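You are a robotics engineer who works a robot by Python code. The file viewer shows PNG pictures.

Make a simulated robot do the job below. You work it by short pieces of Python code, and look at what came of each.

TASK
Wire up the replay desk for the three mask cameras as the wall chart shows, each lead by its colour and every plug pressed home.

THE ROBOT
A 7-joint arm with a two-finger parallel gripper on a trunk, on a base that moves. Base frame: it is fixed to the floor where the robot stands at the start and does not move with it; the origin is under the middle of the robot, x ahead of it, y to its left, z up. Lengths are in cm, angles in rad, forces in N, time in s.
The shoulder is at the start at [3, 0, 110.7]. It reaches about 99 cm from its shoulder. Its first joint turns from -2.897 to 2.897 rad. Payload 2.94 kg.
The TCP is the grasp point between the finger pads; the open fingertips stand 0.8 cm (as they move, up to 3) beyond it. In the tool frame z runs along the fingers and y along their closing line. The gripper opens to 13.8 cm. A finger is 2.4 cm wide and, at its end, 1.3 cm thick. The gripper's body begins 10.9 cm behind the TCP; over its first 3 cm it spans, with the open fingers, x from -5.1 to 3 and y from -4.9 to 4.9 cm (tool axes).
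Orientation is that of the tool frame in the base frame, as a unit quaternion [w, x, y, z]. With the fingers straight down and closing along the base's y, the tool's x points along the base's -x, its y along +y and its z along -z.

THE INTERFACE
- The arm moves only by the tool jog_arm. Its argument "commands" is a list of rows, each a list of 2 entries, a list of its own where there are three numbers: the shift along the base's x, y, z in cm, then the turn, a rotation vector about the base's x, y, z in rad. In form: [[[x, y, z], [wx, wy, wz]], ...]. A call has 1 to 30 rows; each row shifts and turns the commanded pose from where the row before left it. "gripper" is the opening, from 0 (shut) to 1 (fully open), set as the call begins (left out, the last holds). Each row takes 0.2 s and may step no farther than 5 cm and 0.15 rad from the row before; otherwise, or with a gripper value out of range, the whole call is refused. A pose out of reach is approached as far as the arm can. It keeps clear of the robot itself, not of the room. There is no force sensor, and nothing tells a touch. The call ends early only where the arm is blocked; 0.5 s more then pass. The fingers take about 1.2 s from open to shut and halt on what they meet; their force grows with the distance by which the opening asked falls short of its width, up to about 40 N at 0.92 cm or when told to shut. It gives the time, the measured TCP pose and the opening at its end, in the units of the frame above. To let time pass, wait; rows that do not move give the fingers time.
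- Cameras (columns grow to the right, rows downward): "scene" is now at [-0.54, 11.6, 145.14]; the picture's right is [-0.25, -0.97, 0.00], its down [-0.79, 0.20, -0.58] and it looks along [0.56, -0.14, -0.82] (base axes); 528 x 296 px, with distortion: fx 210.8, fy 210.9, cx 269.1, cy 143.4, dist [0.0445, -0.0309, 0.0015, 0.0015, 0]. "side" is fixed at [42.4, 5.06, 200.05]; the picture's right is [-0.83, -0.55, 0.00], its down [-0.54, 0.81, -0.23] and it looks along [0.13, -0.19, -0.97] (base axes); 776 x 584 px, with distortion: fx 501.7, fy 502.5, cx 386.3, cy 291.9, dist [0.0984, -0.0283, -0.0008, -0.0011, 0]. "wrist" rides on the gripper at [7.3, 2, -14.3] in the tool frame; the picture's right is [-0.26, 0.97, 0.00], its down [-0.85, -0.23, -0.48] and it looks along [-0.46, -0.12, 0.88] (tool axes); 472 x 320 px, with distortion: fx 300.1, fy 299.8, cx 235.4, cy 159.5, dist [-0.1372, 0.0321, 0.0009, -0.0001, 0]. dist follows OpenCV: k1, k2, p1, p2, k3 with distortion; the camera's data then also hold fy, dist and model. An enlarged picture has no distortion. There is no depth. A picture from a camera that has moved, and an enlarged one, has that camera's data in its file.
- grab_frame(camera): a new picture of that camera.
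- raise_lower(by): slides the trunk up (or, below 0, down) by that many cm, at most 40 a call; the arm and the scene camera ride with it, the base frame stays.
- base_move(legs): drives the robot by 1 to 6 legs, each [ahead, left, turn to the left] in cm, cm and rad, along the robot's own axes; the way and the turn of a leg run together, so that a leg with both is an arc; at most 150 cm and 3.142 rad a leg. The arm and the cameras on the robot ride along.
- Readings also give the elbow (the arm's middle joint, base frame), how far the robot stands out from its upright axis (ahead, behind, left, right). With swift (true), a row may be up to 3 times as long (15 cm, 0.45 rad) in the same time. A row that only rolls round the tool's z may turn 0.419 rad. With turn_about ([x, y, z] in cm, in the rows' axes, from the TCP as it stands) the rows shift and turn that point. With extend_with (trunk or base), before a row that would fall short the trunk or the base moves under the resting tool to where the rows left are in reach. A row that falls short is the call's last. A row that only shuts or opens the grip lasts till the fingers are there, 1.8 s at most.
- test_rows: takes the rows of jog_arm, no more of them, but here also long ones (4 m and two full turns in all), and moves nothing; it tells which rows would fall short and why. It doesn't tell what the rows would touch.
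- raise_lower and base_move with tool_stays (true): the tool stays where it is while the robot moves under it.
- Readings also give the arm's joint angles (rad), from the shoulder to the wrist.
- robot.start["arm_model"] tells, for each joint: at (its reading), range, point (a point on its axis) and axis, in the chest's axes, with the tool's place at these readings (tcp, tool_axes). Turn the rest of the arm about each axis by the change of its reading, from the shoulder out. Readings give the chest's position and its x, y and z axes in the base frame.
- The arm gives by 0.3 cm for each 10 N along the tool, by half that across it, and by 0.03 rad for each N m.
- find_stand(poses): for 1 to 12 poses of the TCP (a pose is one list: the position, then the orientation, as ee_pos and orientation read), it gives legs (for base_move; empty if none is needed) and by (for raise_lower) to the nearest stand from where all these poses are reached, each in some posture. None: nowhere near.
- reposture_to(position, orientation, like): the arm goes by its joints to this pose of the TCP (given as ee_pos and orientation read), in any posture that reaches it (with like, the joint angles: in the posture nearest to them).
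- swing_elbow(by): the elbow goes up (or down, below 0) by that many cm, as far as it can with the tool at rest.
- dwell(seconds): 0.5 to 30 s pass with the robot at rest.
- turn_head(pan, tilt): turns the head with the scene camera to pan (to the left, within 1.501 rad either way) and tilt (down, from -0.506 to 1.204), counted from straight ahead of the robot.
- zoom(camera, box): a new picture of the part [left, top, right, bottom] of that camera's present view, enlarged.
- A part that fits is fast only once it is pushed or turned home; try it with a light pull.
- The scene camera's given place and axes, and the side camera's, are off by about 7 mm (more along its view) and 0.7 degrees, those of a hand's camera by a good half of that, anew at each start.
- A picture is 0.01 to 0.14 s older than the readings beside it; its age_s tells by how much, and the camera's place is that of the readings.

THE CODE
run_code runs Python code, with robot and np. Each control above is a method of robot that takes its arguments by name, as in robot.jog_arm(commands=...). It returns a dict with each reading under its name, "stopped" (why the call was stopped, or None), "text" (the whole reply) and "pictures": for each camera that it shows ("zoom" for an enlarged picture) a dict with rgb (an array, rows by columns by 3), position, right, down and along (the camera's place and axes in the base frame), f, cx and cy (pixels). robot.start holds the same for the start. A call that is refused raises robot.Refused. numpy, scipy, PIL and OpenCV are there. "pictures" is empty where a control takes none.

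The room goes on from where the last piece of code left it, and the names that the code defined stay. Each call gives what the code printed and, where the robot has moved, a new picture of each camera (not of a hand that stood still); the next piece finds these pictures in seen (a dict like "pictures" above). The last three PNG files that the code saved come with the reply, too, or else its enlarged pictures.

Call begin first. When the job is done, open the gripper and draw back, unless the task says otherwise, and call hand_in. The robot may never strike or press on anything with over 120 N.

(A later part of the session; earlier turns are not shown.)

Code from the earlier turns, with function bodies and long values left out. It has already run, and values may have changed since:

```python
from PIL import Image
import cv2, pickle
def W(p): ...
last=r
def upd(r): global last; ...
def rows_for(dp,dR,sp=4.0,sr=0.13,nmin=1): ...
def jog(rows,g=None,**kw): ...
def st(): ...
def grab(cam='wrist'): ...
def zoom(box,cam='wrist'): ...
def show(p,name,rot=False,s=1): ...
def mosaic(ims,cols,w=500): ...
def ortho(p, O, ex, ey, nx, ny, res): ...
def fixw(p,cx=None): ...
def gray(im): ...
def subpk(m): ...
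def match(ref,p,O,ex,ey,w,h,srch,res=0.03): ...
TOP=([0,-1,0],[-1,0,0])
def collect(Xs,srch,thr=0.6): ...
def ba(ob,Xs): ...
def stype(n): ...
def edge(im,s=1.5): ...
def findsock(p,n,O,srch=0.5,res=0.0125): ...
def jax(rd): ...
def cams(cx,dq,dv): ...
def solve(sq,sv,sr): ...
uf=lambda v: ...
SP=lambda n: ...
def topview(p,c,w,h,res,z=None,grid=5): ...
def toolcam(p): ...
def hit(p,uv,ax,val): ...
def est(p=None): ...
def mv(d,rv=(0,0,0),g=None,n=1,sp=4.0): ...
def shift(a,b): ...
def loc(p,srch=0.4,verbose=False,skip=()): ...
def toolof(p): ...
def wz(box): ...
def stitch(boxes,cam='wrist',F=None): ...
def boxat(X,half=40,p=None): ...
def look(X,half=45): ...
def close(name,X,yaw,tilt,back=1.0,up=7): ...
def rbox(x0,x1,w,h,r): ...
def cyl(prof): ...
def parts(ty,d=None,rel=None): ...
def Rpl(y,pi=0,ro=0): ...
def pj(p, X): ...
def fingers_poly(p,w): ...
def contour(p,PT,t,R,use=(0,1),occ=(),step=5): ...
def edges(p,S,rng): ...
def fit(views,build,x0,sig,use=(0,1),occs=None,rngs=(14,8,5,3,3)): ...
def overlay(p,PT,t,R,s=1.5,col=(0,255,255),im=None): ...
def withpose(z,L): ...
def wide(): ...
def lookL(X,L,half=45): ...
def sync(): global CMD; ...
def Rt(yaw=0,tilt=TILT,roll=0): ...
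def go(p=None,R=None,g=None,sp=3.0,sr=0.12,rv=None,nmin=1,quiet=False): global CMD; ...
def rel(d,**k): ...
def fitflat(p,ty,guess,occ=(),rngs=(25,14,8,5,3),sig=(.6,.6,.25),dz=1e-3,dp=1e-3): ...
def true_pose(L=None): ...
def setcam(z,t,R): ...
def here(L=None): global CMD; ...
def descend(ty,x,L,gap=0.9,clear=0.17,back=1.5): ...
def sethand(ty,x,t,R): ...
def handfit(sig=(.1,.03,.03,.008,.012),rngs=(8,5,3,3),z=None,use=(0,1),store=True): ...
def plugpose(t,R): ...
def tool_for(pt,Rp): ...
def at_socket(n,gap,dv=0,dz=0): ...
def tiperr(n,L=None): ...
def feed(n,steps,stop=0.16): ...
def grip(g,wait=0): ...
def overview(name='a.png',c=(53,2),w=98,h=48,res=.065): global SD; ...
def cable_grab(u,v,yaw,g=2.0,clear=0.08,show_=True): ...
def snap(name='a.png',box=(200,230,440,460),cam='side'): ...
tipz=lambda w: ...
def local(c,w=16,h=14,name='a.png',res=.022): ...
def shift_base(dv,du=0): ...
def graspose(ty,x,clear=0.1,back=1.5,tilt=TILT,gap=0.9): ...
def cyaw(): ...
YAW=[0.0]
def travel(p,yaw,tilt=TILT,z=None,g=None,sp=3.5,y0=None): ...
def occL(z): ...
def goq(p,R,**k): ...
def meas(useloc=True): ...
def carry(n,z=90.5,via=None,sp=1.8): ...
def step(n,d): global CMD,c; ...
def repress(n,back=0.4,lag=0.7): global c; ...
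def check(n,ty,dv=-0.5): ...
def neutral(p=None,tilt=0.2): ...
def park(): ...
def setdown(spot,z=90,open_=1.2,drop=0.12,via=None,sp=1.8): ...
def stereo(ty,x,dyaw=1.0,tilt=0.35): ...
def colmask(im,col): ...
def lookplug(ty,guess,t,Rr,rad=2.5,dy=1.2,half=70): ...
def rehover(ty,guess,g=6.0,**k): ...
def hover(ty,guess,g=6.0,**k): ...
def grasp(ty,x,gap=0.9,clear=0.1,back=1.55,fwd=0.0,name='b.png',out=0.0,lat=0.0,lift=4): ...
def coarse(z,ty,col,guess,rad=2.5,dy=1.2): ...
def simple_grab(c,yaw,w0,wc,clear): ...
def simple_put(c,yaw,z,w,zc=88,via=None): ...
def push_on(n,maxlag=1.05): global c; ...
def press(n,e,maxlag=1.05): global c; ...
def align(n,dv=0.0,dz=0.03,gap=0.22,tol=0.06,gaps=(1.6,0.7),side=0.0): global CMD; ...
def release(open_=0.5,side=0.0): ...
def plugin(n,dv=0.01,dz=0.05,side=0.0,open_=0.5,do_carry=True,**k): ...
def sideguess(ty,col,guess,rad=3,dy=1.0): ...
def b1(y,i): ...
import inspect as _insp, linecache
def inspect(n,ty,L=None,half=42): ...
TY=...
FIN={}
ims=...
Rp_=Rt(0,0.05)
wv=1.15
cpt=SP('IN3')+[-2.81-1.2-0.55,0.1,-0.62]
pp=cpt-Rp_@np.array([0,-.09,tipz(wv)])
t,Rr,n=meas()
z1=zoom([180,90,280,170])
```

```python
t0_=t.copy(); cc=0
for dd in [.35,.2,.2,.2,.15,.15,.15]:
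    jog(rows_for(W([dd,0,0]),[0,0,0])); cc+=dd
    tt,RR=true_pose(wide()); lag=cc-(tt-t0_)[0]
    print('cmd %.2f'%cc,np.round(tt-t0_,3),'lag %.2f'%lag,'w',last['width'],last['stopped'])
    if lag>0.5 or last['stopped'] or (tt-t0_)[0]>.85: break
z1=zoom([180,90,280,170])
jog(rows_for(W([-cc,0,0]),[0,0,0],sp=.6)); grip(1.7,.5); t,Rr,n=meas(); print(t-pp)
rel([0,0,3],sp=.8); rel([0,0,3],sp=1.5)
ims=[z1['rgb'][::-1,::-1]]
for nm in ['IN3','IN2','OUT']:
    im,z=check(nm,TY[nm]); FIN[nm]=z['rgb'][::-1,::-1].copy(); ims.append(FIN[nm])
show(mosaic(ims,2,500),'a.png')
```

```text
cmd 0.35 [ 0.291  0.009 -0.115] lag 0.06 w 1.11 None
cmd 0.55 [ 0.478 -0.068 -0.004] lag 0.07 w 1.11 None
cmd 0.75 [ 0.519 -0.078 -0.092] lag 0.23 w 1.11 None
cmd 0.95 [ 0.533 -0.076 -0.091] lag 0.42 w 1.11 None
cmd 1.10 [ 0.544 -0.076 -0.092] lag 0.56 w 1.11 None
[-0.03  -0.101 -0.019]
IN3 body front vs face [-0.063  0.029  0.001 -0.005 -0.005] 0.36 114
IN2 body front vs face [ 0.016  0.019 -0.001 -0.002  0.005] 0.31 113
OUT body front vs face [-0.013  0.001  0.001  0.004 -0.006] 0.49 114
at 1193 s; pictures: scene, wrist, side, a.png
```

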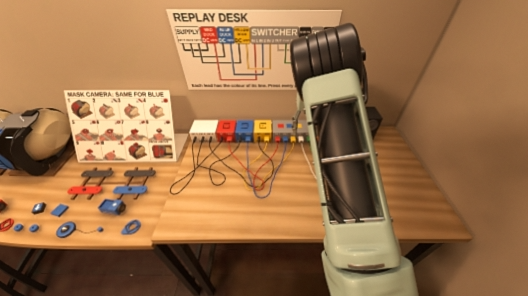

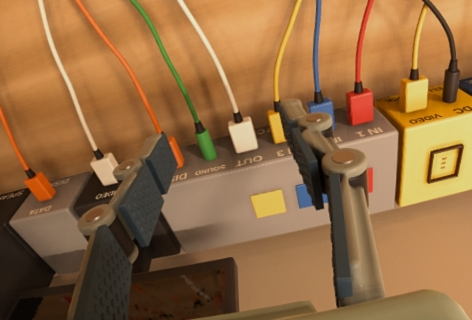

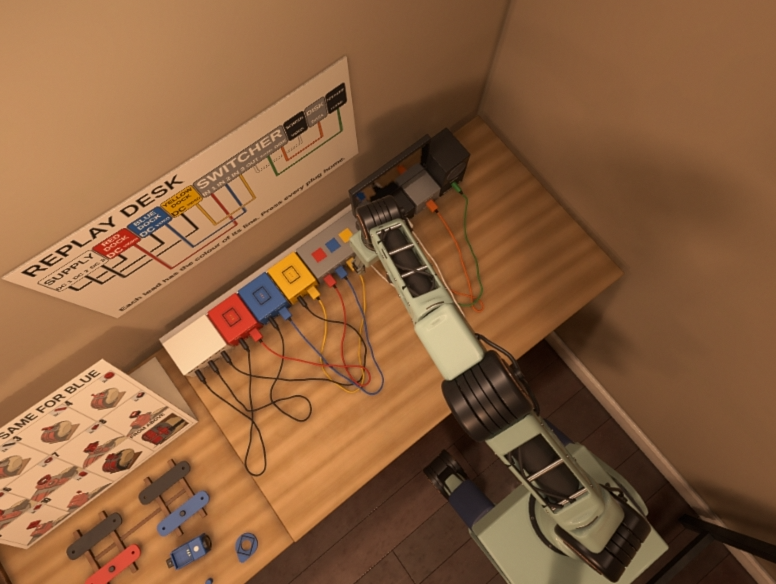

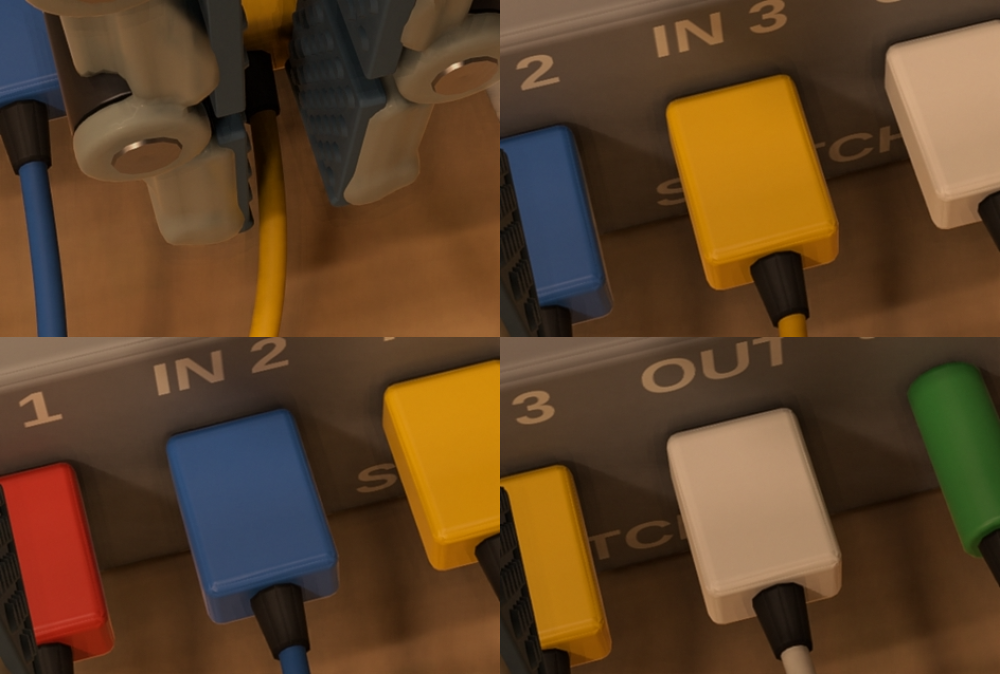

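```python
travel([64,5,95],0.0,0.05); travel([64,5,95],-1.5708,0.0,g=7); travel([70.0,4.5,94],-1.5708,0.0,sp=2); upd(robot.dwell(seconds=.8))
fr=grab(); L=wide(); print(L['n'] if L else None)
z=lookL(SP('IN3')+[-1.4,1.7,0],L,85); print(z['position'] if 'position' in z else z.keys())
t,Rr=true_pose(L); print('cam',t+Rr@np.array([7.3,2,-14.3]))
zs=[lookL(SP(nm)+[-1.4,0,0],L,36) for nm in ['IN1','IN2','IN3','OUT']]
ims=[ortho(zz,SP(nm)+[-1.4,0,0.5],*TOP,340,460,.01) for zz,nm in zip(zs,['IN1','IN2','IN3','OUT'])]
show(np.hstack(ims),'a.png'); st()
```

```text
0
[ 72.67  -11.946 108.377]
cam [ 72.104  12.082 108.453]
t 1199.8 uvz [70.009  4.772 94.18 ] yaw,tilt,roll [-1.573, 0.001, 0.002] w 7.01 q [-0.328, 1.056, -0.7, 0.895, 0.611, 1.354, 1.354] chest [  0.936   2.132 110.54 ]
at 1200 s; pictures: scene, wrist, side, a.png
```

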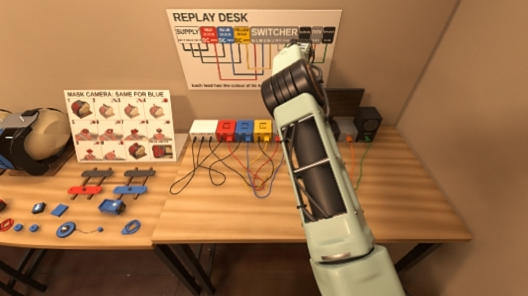

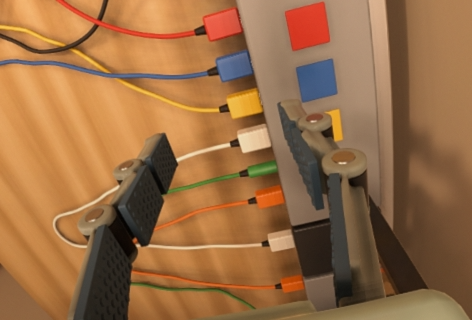

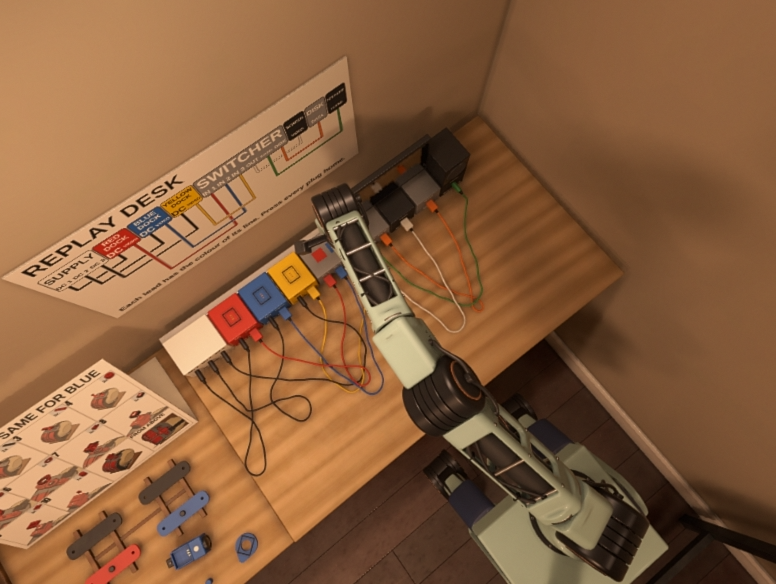

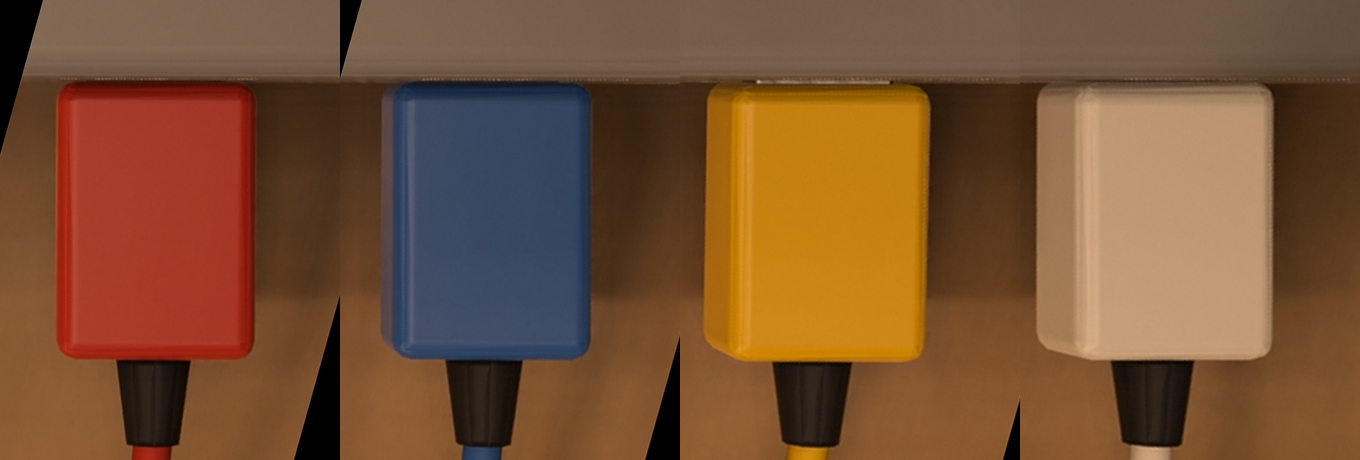

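```python
def nudge(nm,zoff=-0.05,maxlag=0.8,voff=0.05):
    Rp_=Rt(0,0.12); wv=1.15
    cpt=SP(nm)+[-2.80-0.55,voff,zoff]; pp=cpt-Rp_@np.array([-1.2,-.09,tipz(wv)])
    go(pp+[0,0,5],Rp_,g=1.7); YAW[0]=0; meas(); goq(pp+[0,0,1.6],Rp_,sp=1); meas()
    for _ in range(3):
        goq(pp,Rp_,sp=.6); t,Rr,n=meas(); print(t-pp,n)
        if abs((t-pp)[1])<.06 and abs((t-pp)[2])<.08: break
    grip(wv,.5); t0_,Rr,n=meas(); cc=0
    for dd in [.35,.25,.2,.2,.15,.15,.15]:
        jog(rows_for(W([dd,0,0]),[0,0,0])); cc+=dd
        tt,RR=true_pose(wide()); lag=cc-(tt-t0_)[0]
        print('cmd %.2f'%cc,np.round(tt-pp,3),'lag %.2f'%lag,'w',last['width'],last['stopped'])
        if lag>maxlag-.1 or last['stopped'] or (tt-pp)[0]>.9: break
    jog(rows_for(W([-cc,0,0]),[0,0,0],sp=.6)); grip(1.7,.5); meas()
    rel([0,0,3],sp=.8); rel([0,0,3],sp=1.5)
travel([64,5,95],-1.5708,0.0,sp=2); travel([64,4,95],0.0,0.1)
nudge('IN3')
im,z=check('IN3','hdmi'); show(im,'a.png')
```

```text
[ 0.002  0.099 -0.063] 23
[ 0.004  0.001 -0.053] 23
cmd 0.35 [ 0.291 -0.002 -0.083] lag 0.06 w 1.15 None
cmd 0.60 [ 0.499 -0.004  0.055] lag 0.10 w 1.15 None
cmd 0.80 [ 0.515 -0.032  0.046] lag 0.29 w 1.15 None
cmd 1.00 [ 0.54  -0.034  0.049] lag 0.46 w 1.15 None
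cmd 1.15 [ 0.553 -0.037  0.053] lag 0.60 w 1.15 None
cmd 1.30 [ 0.565 -0.039  0.043] lag 0.74 w 1.15 None
IN3 body front vs face [-0.046  0.03   0.001 -0.005 -0.006] 0.41 114
at 1221 s; pictures: scene, wrist, side, a.png
```

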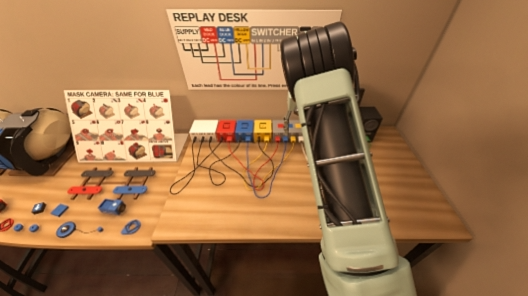

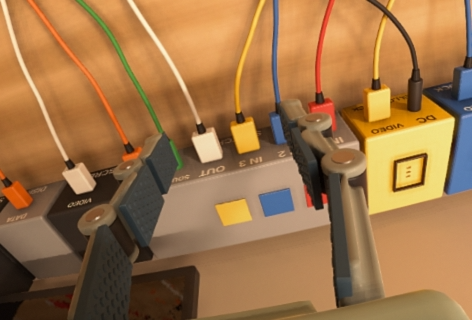

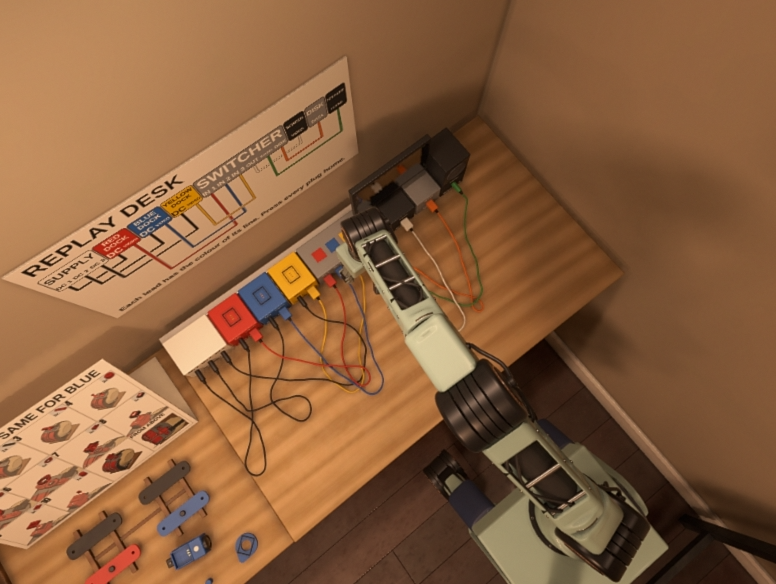

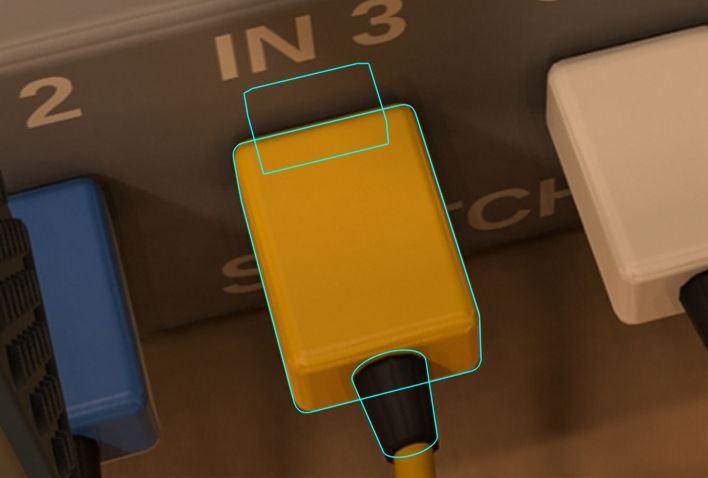

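```python
def topview(names,vc):
    travel([64,vc,95],-1.5708,0.0,g=7); travel([70.0,vc,94],-1.5708,0.0,sp=2); upd(robot.dwell(seconds=.8))
    L=wide(); zs=[lookL(SP(nm)+[-1.4,0,0],L,36) for nm in names]
    return [ortho(zz,SP(nm)+[-1.4,0,0.5],*TOP,340,460,.01) for zz,nm in zip(zs,names)]
travel([64,5,95],0.0,0.05)
ims=topview(['IN1','IN2','IN3','OUT'],4.5)
show(np.hstack(ims),'a.png')
for im_ in ims:
    col=im_[:,150:230].astype(float).mean(1); gq=np.abs(np.diff(col,axis=0)).sum(1)
    col2=im_[:,225:245].astype(float).mean(1); g2=np.abs(np.diff(col2,axis=0)).sum(1)
    print(70+np.argsort(-gq[70:100])[:3], 340+np.argsort(-g2[340:375])[:3])
```

```text
[82 81 83] [362 361 363]
[81 82 76] [362 361 363]
[81 85 83] [363 364 362]
[81 88 89] [362 361 363]
at 1227 s; pictures: scene, wrist, side, a.png
```

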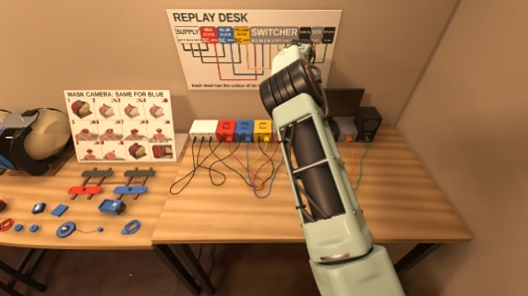

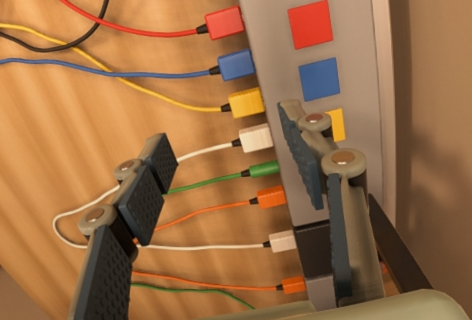

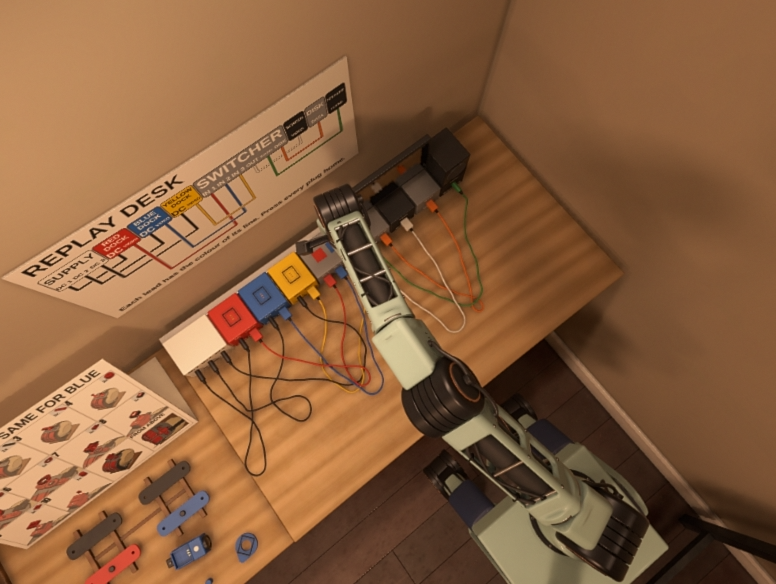

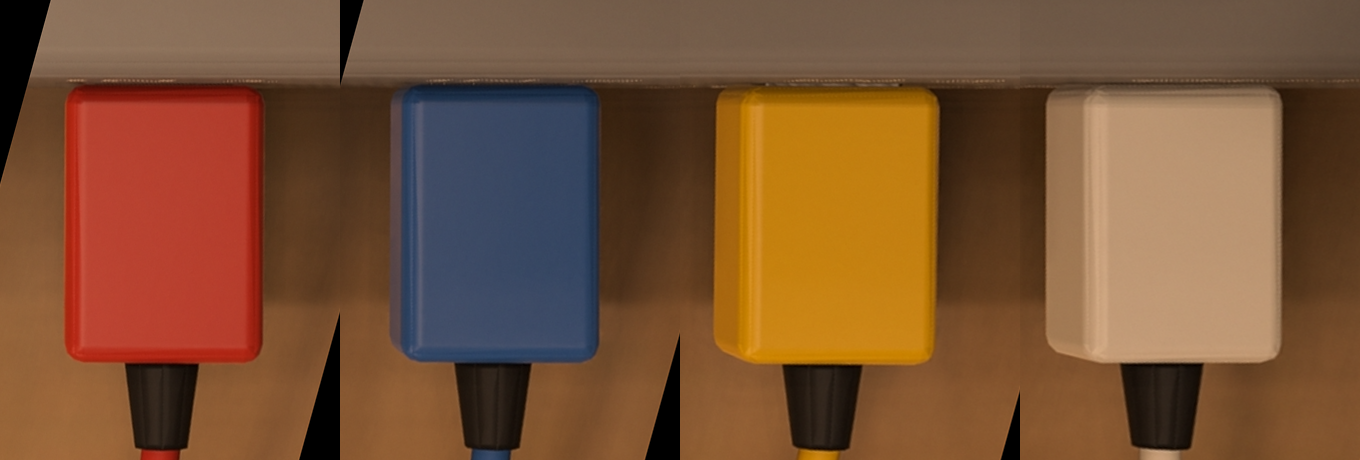

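```python
travel([63,5,95],-1.5708,0.0,sp=2); travel([62,6,95],0.0,0.2); neutral()
for nm in ['BDC','RV','RDC','DC3','DC2','DC1']:
    okk=go(SP(nm)+[-6.2,-0.5,8.5],Rt(0,0.38),g=7); upd(robot.dwell(seconds=.6)); YAW[0]=0
    if not okk: print('short',nm,last['stopped']); break
    im,z=inspect(nm,TY[nm]); FIN[nm]=z['rgb'][::-1,::-1].copy()
show(mosaic([FIN[k_] for k_ in ['DC1','DC2','DC3','RDC','RV','BDC'] if k_ in FIN],3,450),'a.png'); st()
```

```text
BDC body front vs face [ 0.048  0.019  0.    -0.003 -0.006] 0.35 95
RV body front vs face [ 0.005 -0.004  0.     0.004 -0.005] 0.3 113
RDC body front vs face [ 0.031  0.016 -0.    -0.001  0.004] 0.29 99
DC3 body front vs face [-0.007  0.006  0.001  0.01   0.011] 0.41 99
DC2 body front vs face [-0.02   0.014  0.     0.009  0.011] 0.36 100
DC1 body front vs face [-0.008  0.012  0.    -0.007  0.003] 0.31 99
t 1246.0 uvz [66.75  46.137 91.9  ] yaw,tilt,roll [-0.001, 0.381, 0.004] w 6.97 q [-0.726, 1.126, -0.075, 0.712, -0.201, 1.016, 0.78] chest [  0.958   2.287 110.65 ]
at 1246 s; pictures: scene, wrist, side, a.png
```

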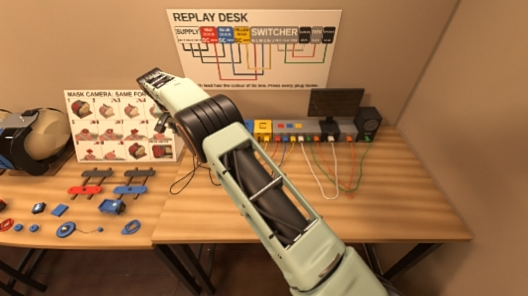

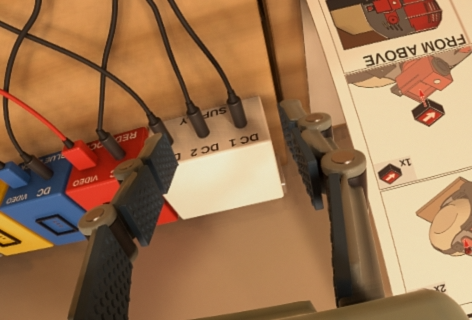

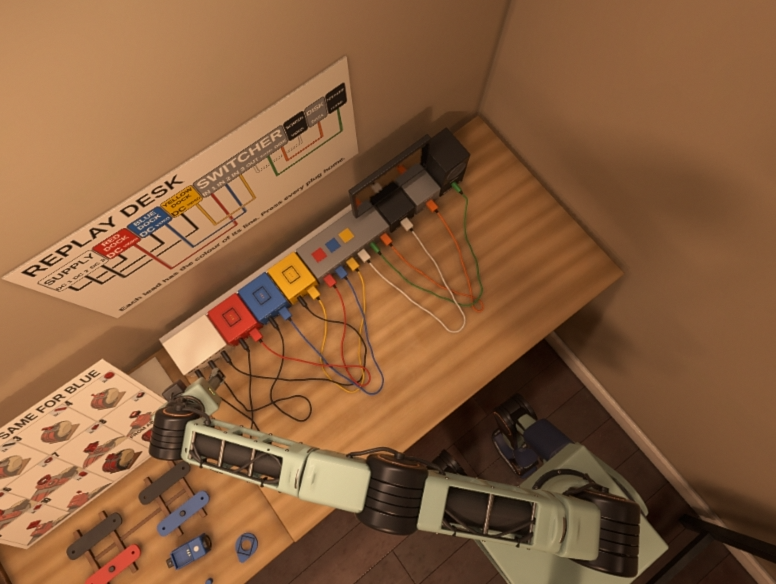

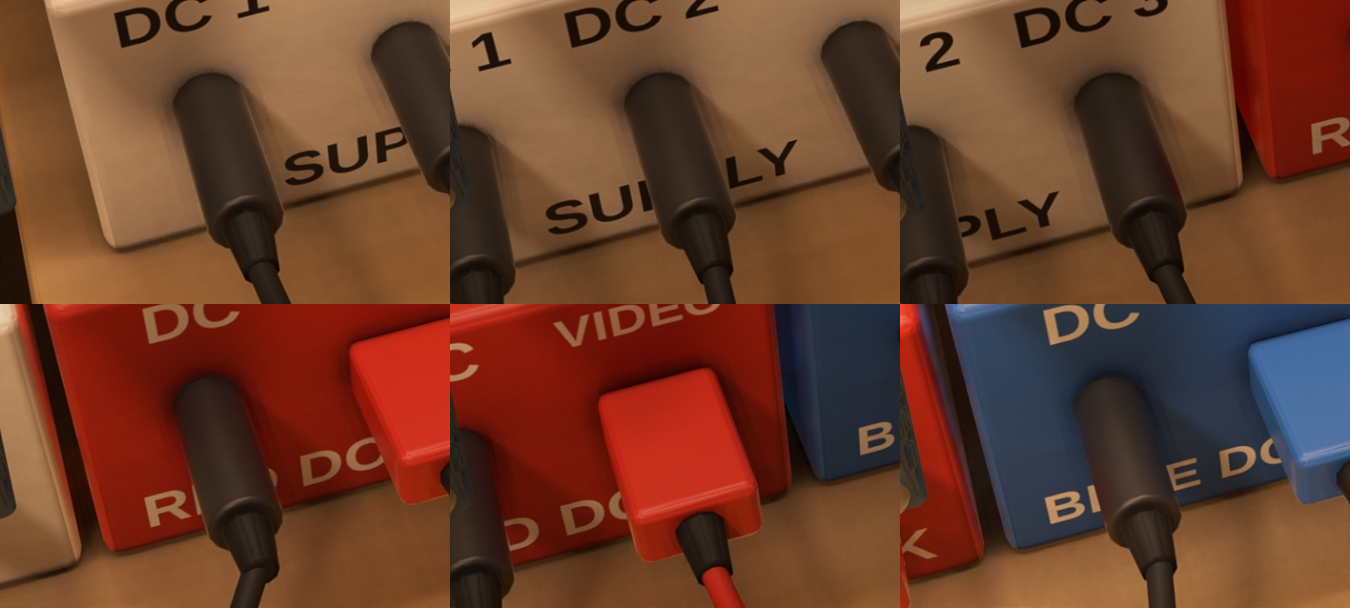

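```python
rel([-4,-6,6]); park(); grip(13.8,1.0); upd(robot.dwell(seconds=2))
overview('a.png',c=(56,10),w=88,h=40,res=.06)
zc=robot.zoom(camera='scene',box=[160,5,345,100])['pictures']['zoom']['rgb']
from PIL import Image
Image.fromarray(cv2.resize(zc,None,fx=2.2,fy=2.2,interpolation=cv2.INTER_CUBIC)).save('b.png'); st()
```

```text
Traceback (most recent call last):
  File "code131", line 2, in <module>
    overview('a.png',c=(56,10),w=88,h=40,res=.06)
    ~~~~~~~~^^^^^^^^^^^^^^^^^^^^^^^^^^^^^^^^^^^^^
  File "code38", line 20, in overview
    SD=fixw(hires(box=(160,120,640,540),nx=3,ny=3,cam='side'),SX); im=topview(SD,c,w,h,res,z=ZT+.6); show(im,name)
                                                                      ~~~~~~~^^^^^^^^^^^^^^^^^^^^^^
TypeError: topview() got an unexpected keyword argument 'z'
at 1256 s; pictures: scene, wrist, side, 4681_zoom.png, 4682_zoom.png, 4683_zoom.png
```

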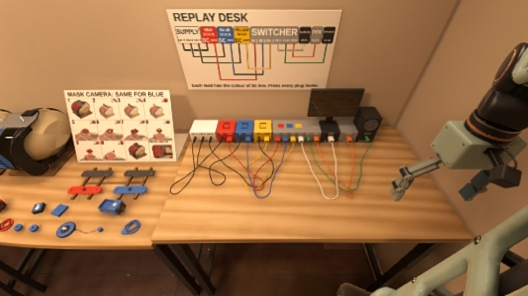

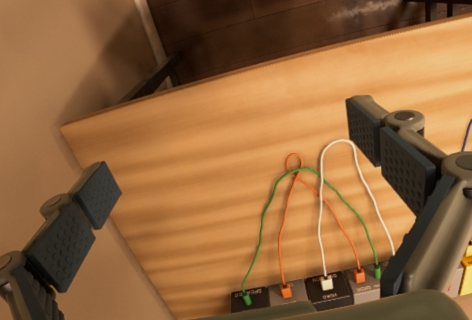

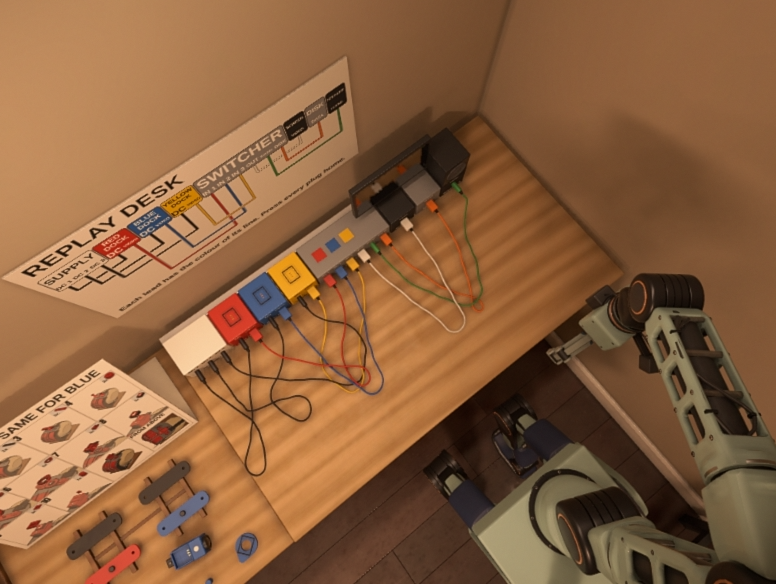

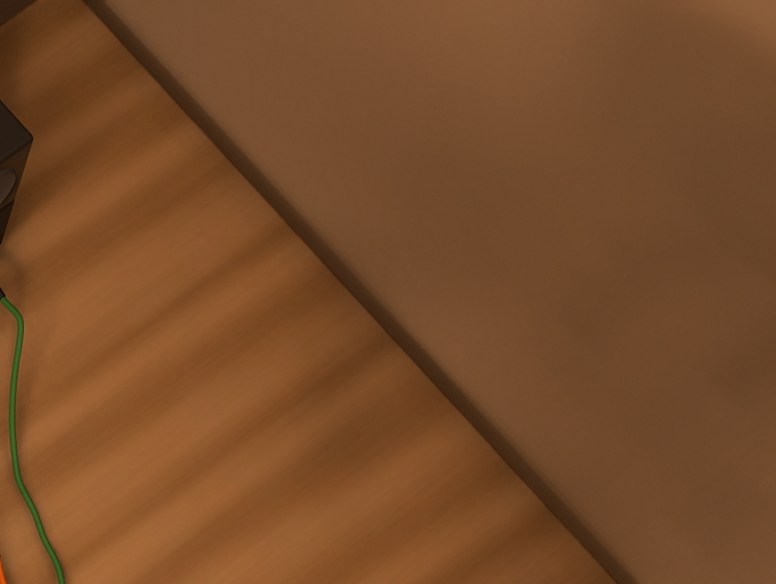

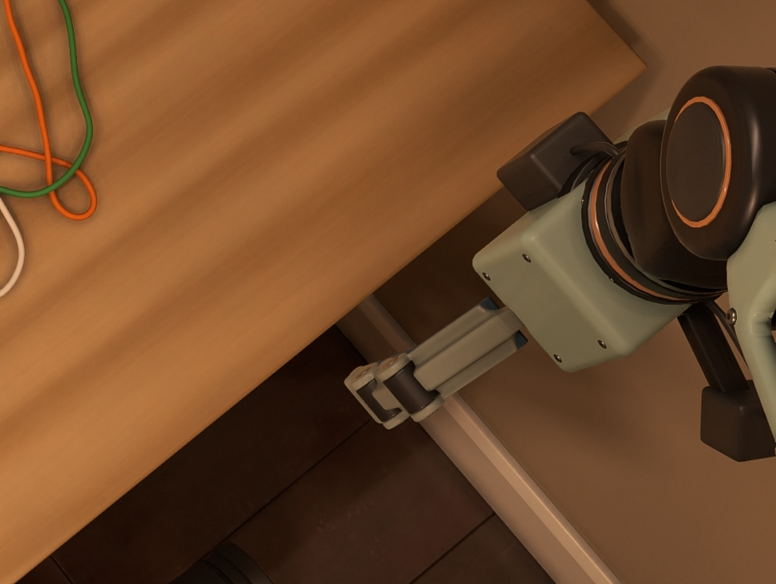

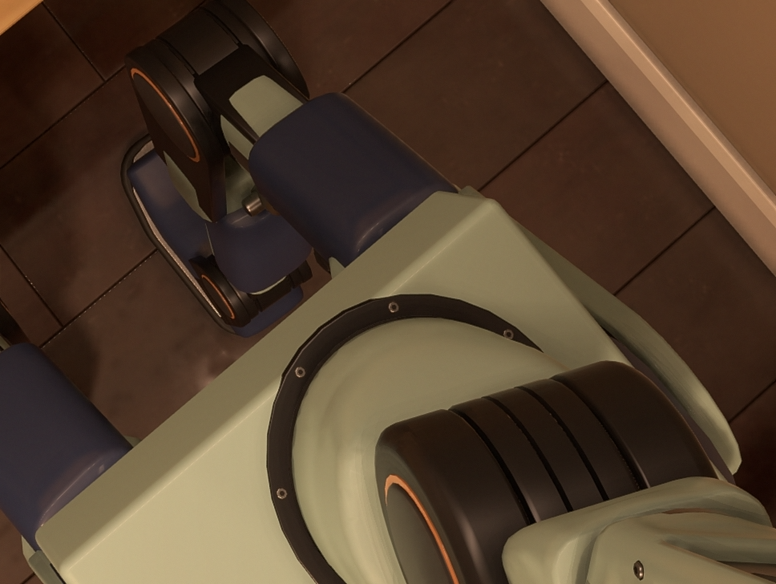

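```python
from PIL import Image
def zs_(cam,box,name,k=1.0):
    a=robot.zoom(camera=cam,box=box)['pictures']['zoom']['rgb']
    Image.fromarray(cv2.resize(a,None,fx=k,fy=k,interpolation=cv2.INTER_CUBIC)).save(name)
zs_('scene',[163,5,343,98],'a.png',2.4)
zs_('side',[170,262,410,482],'b.png',1.6)
zs_('side',[315,160,535,350],'c.png',1.4); st()
```

```text
t 1255.9 uvz [ 27.991 -19.725 106.25 ] yaw,tilt,roll [-0.006, 0.002, 0.0] w 13.8 q [0.382, -0.101, -0.328, 2.152, -0.037, 1.084, -0.695] chest [  0.958   2.287 110.65 ]
at 1256 s; pictures: a.png, b.png, c.png
```

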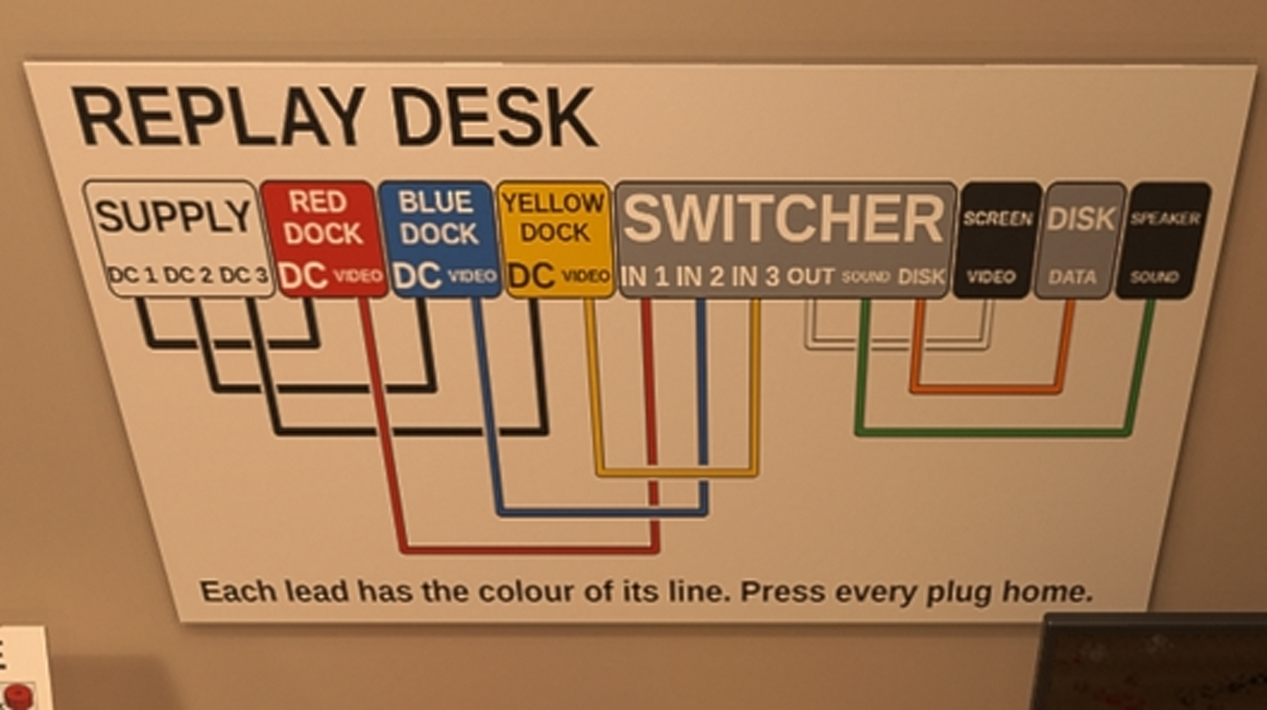

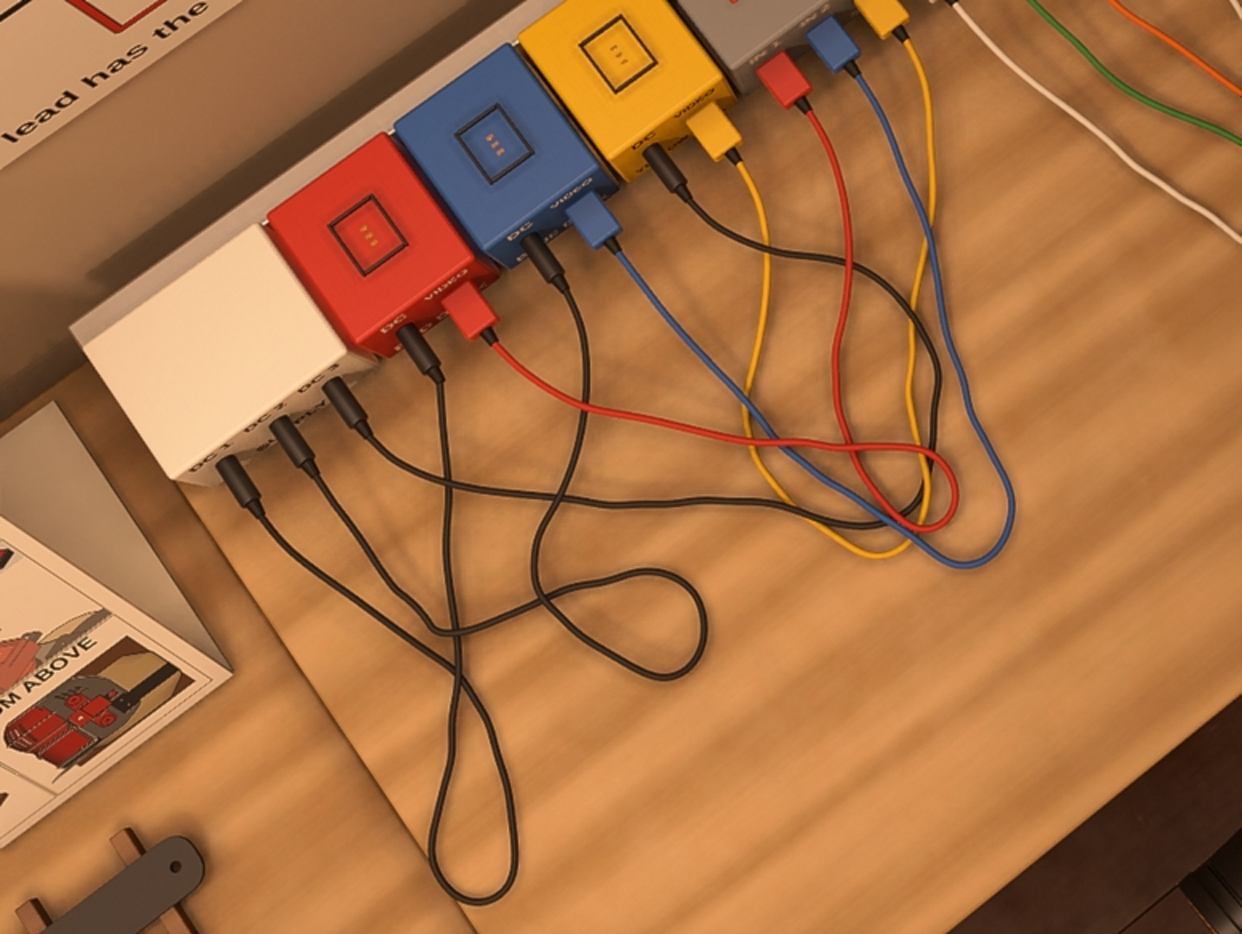

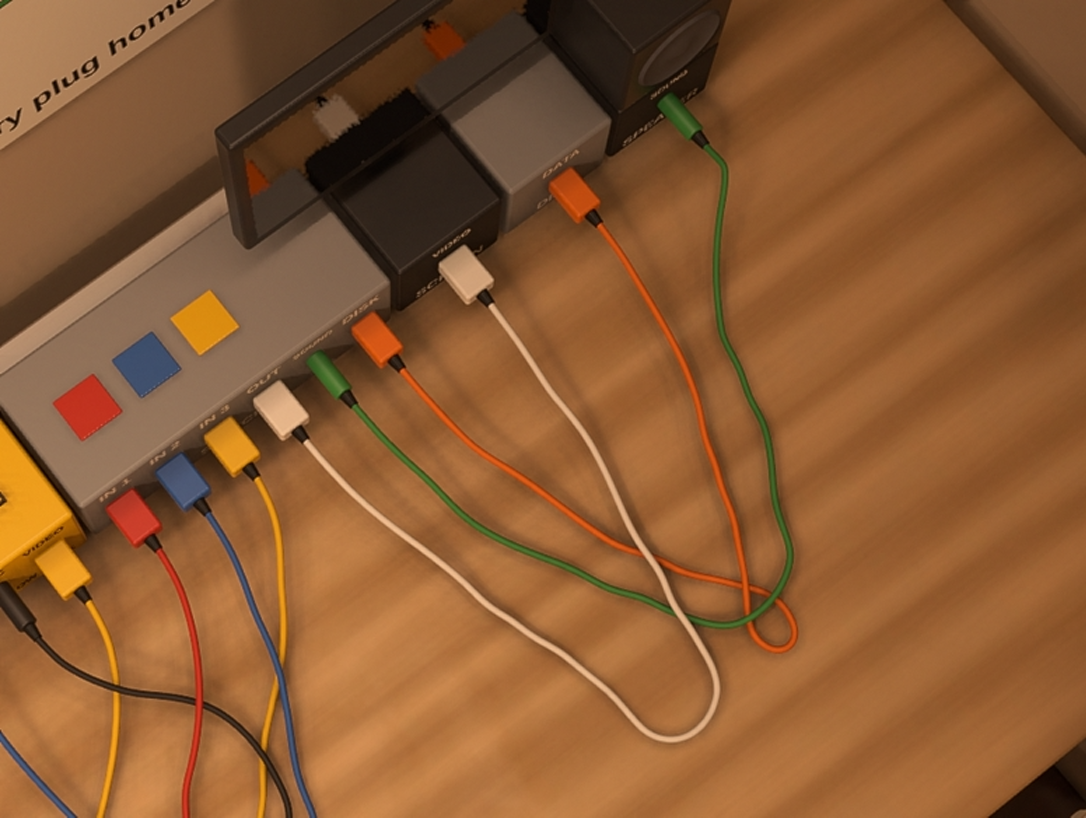

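Request:
hand_in()

```text
Handed in.
```

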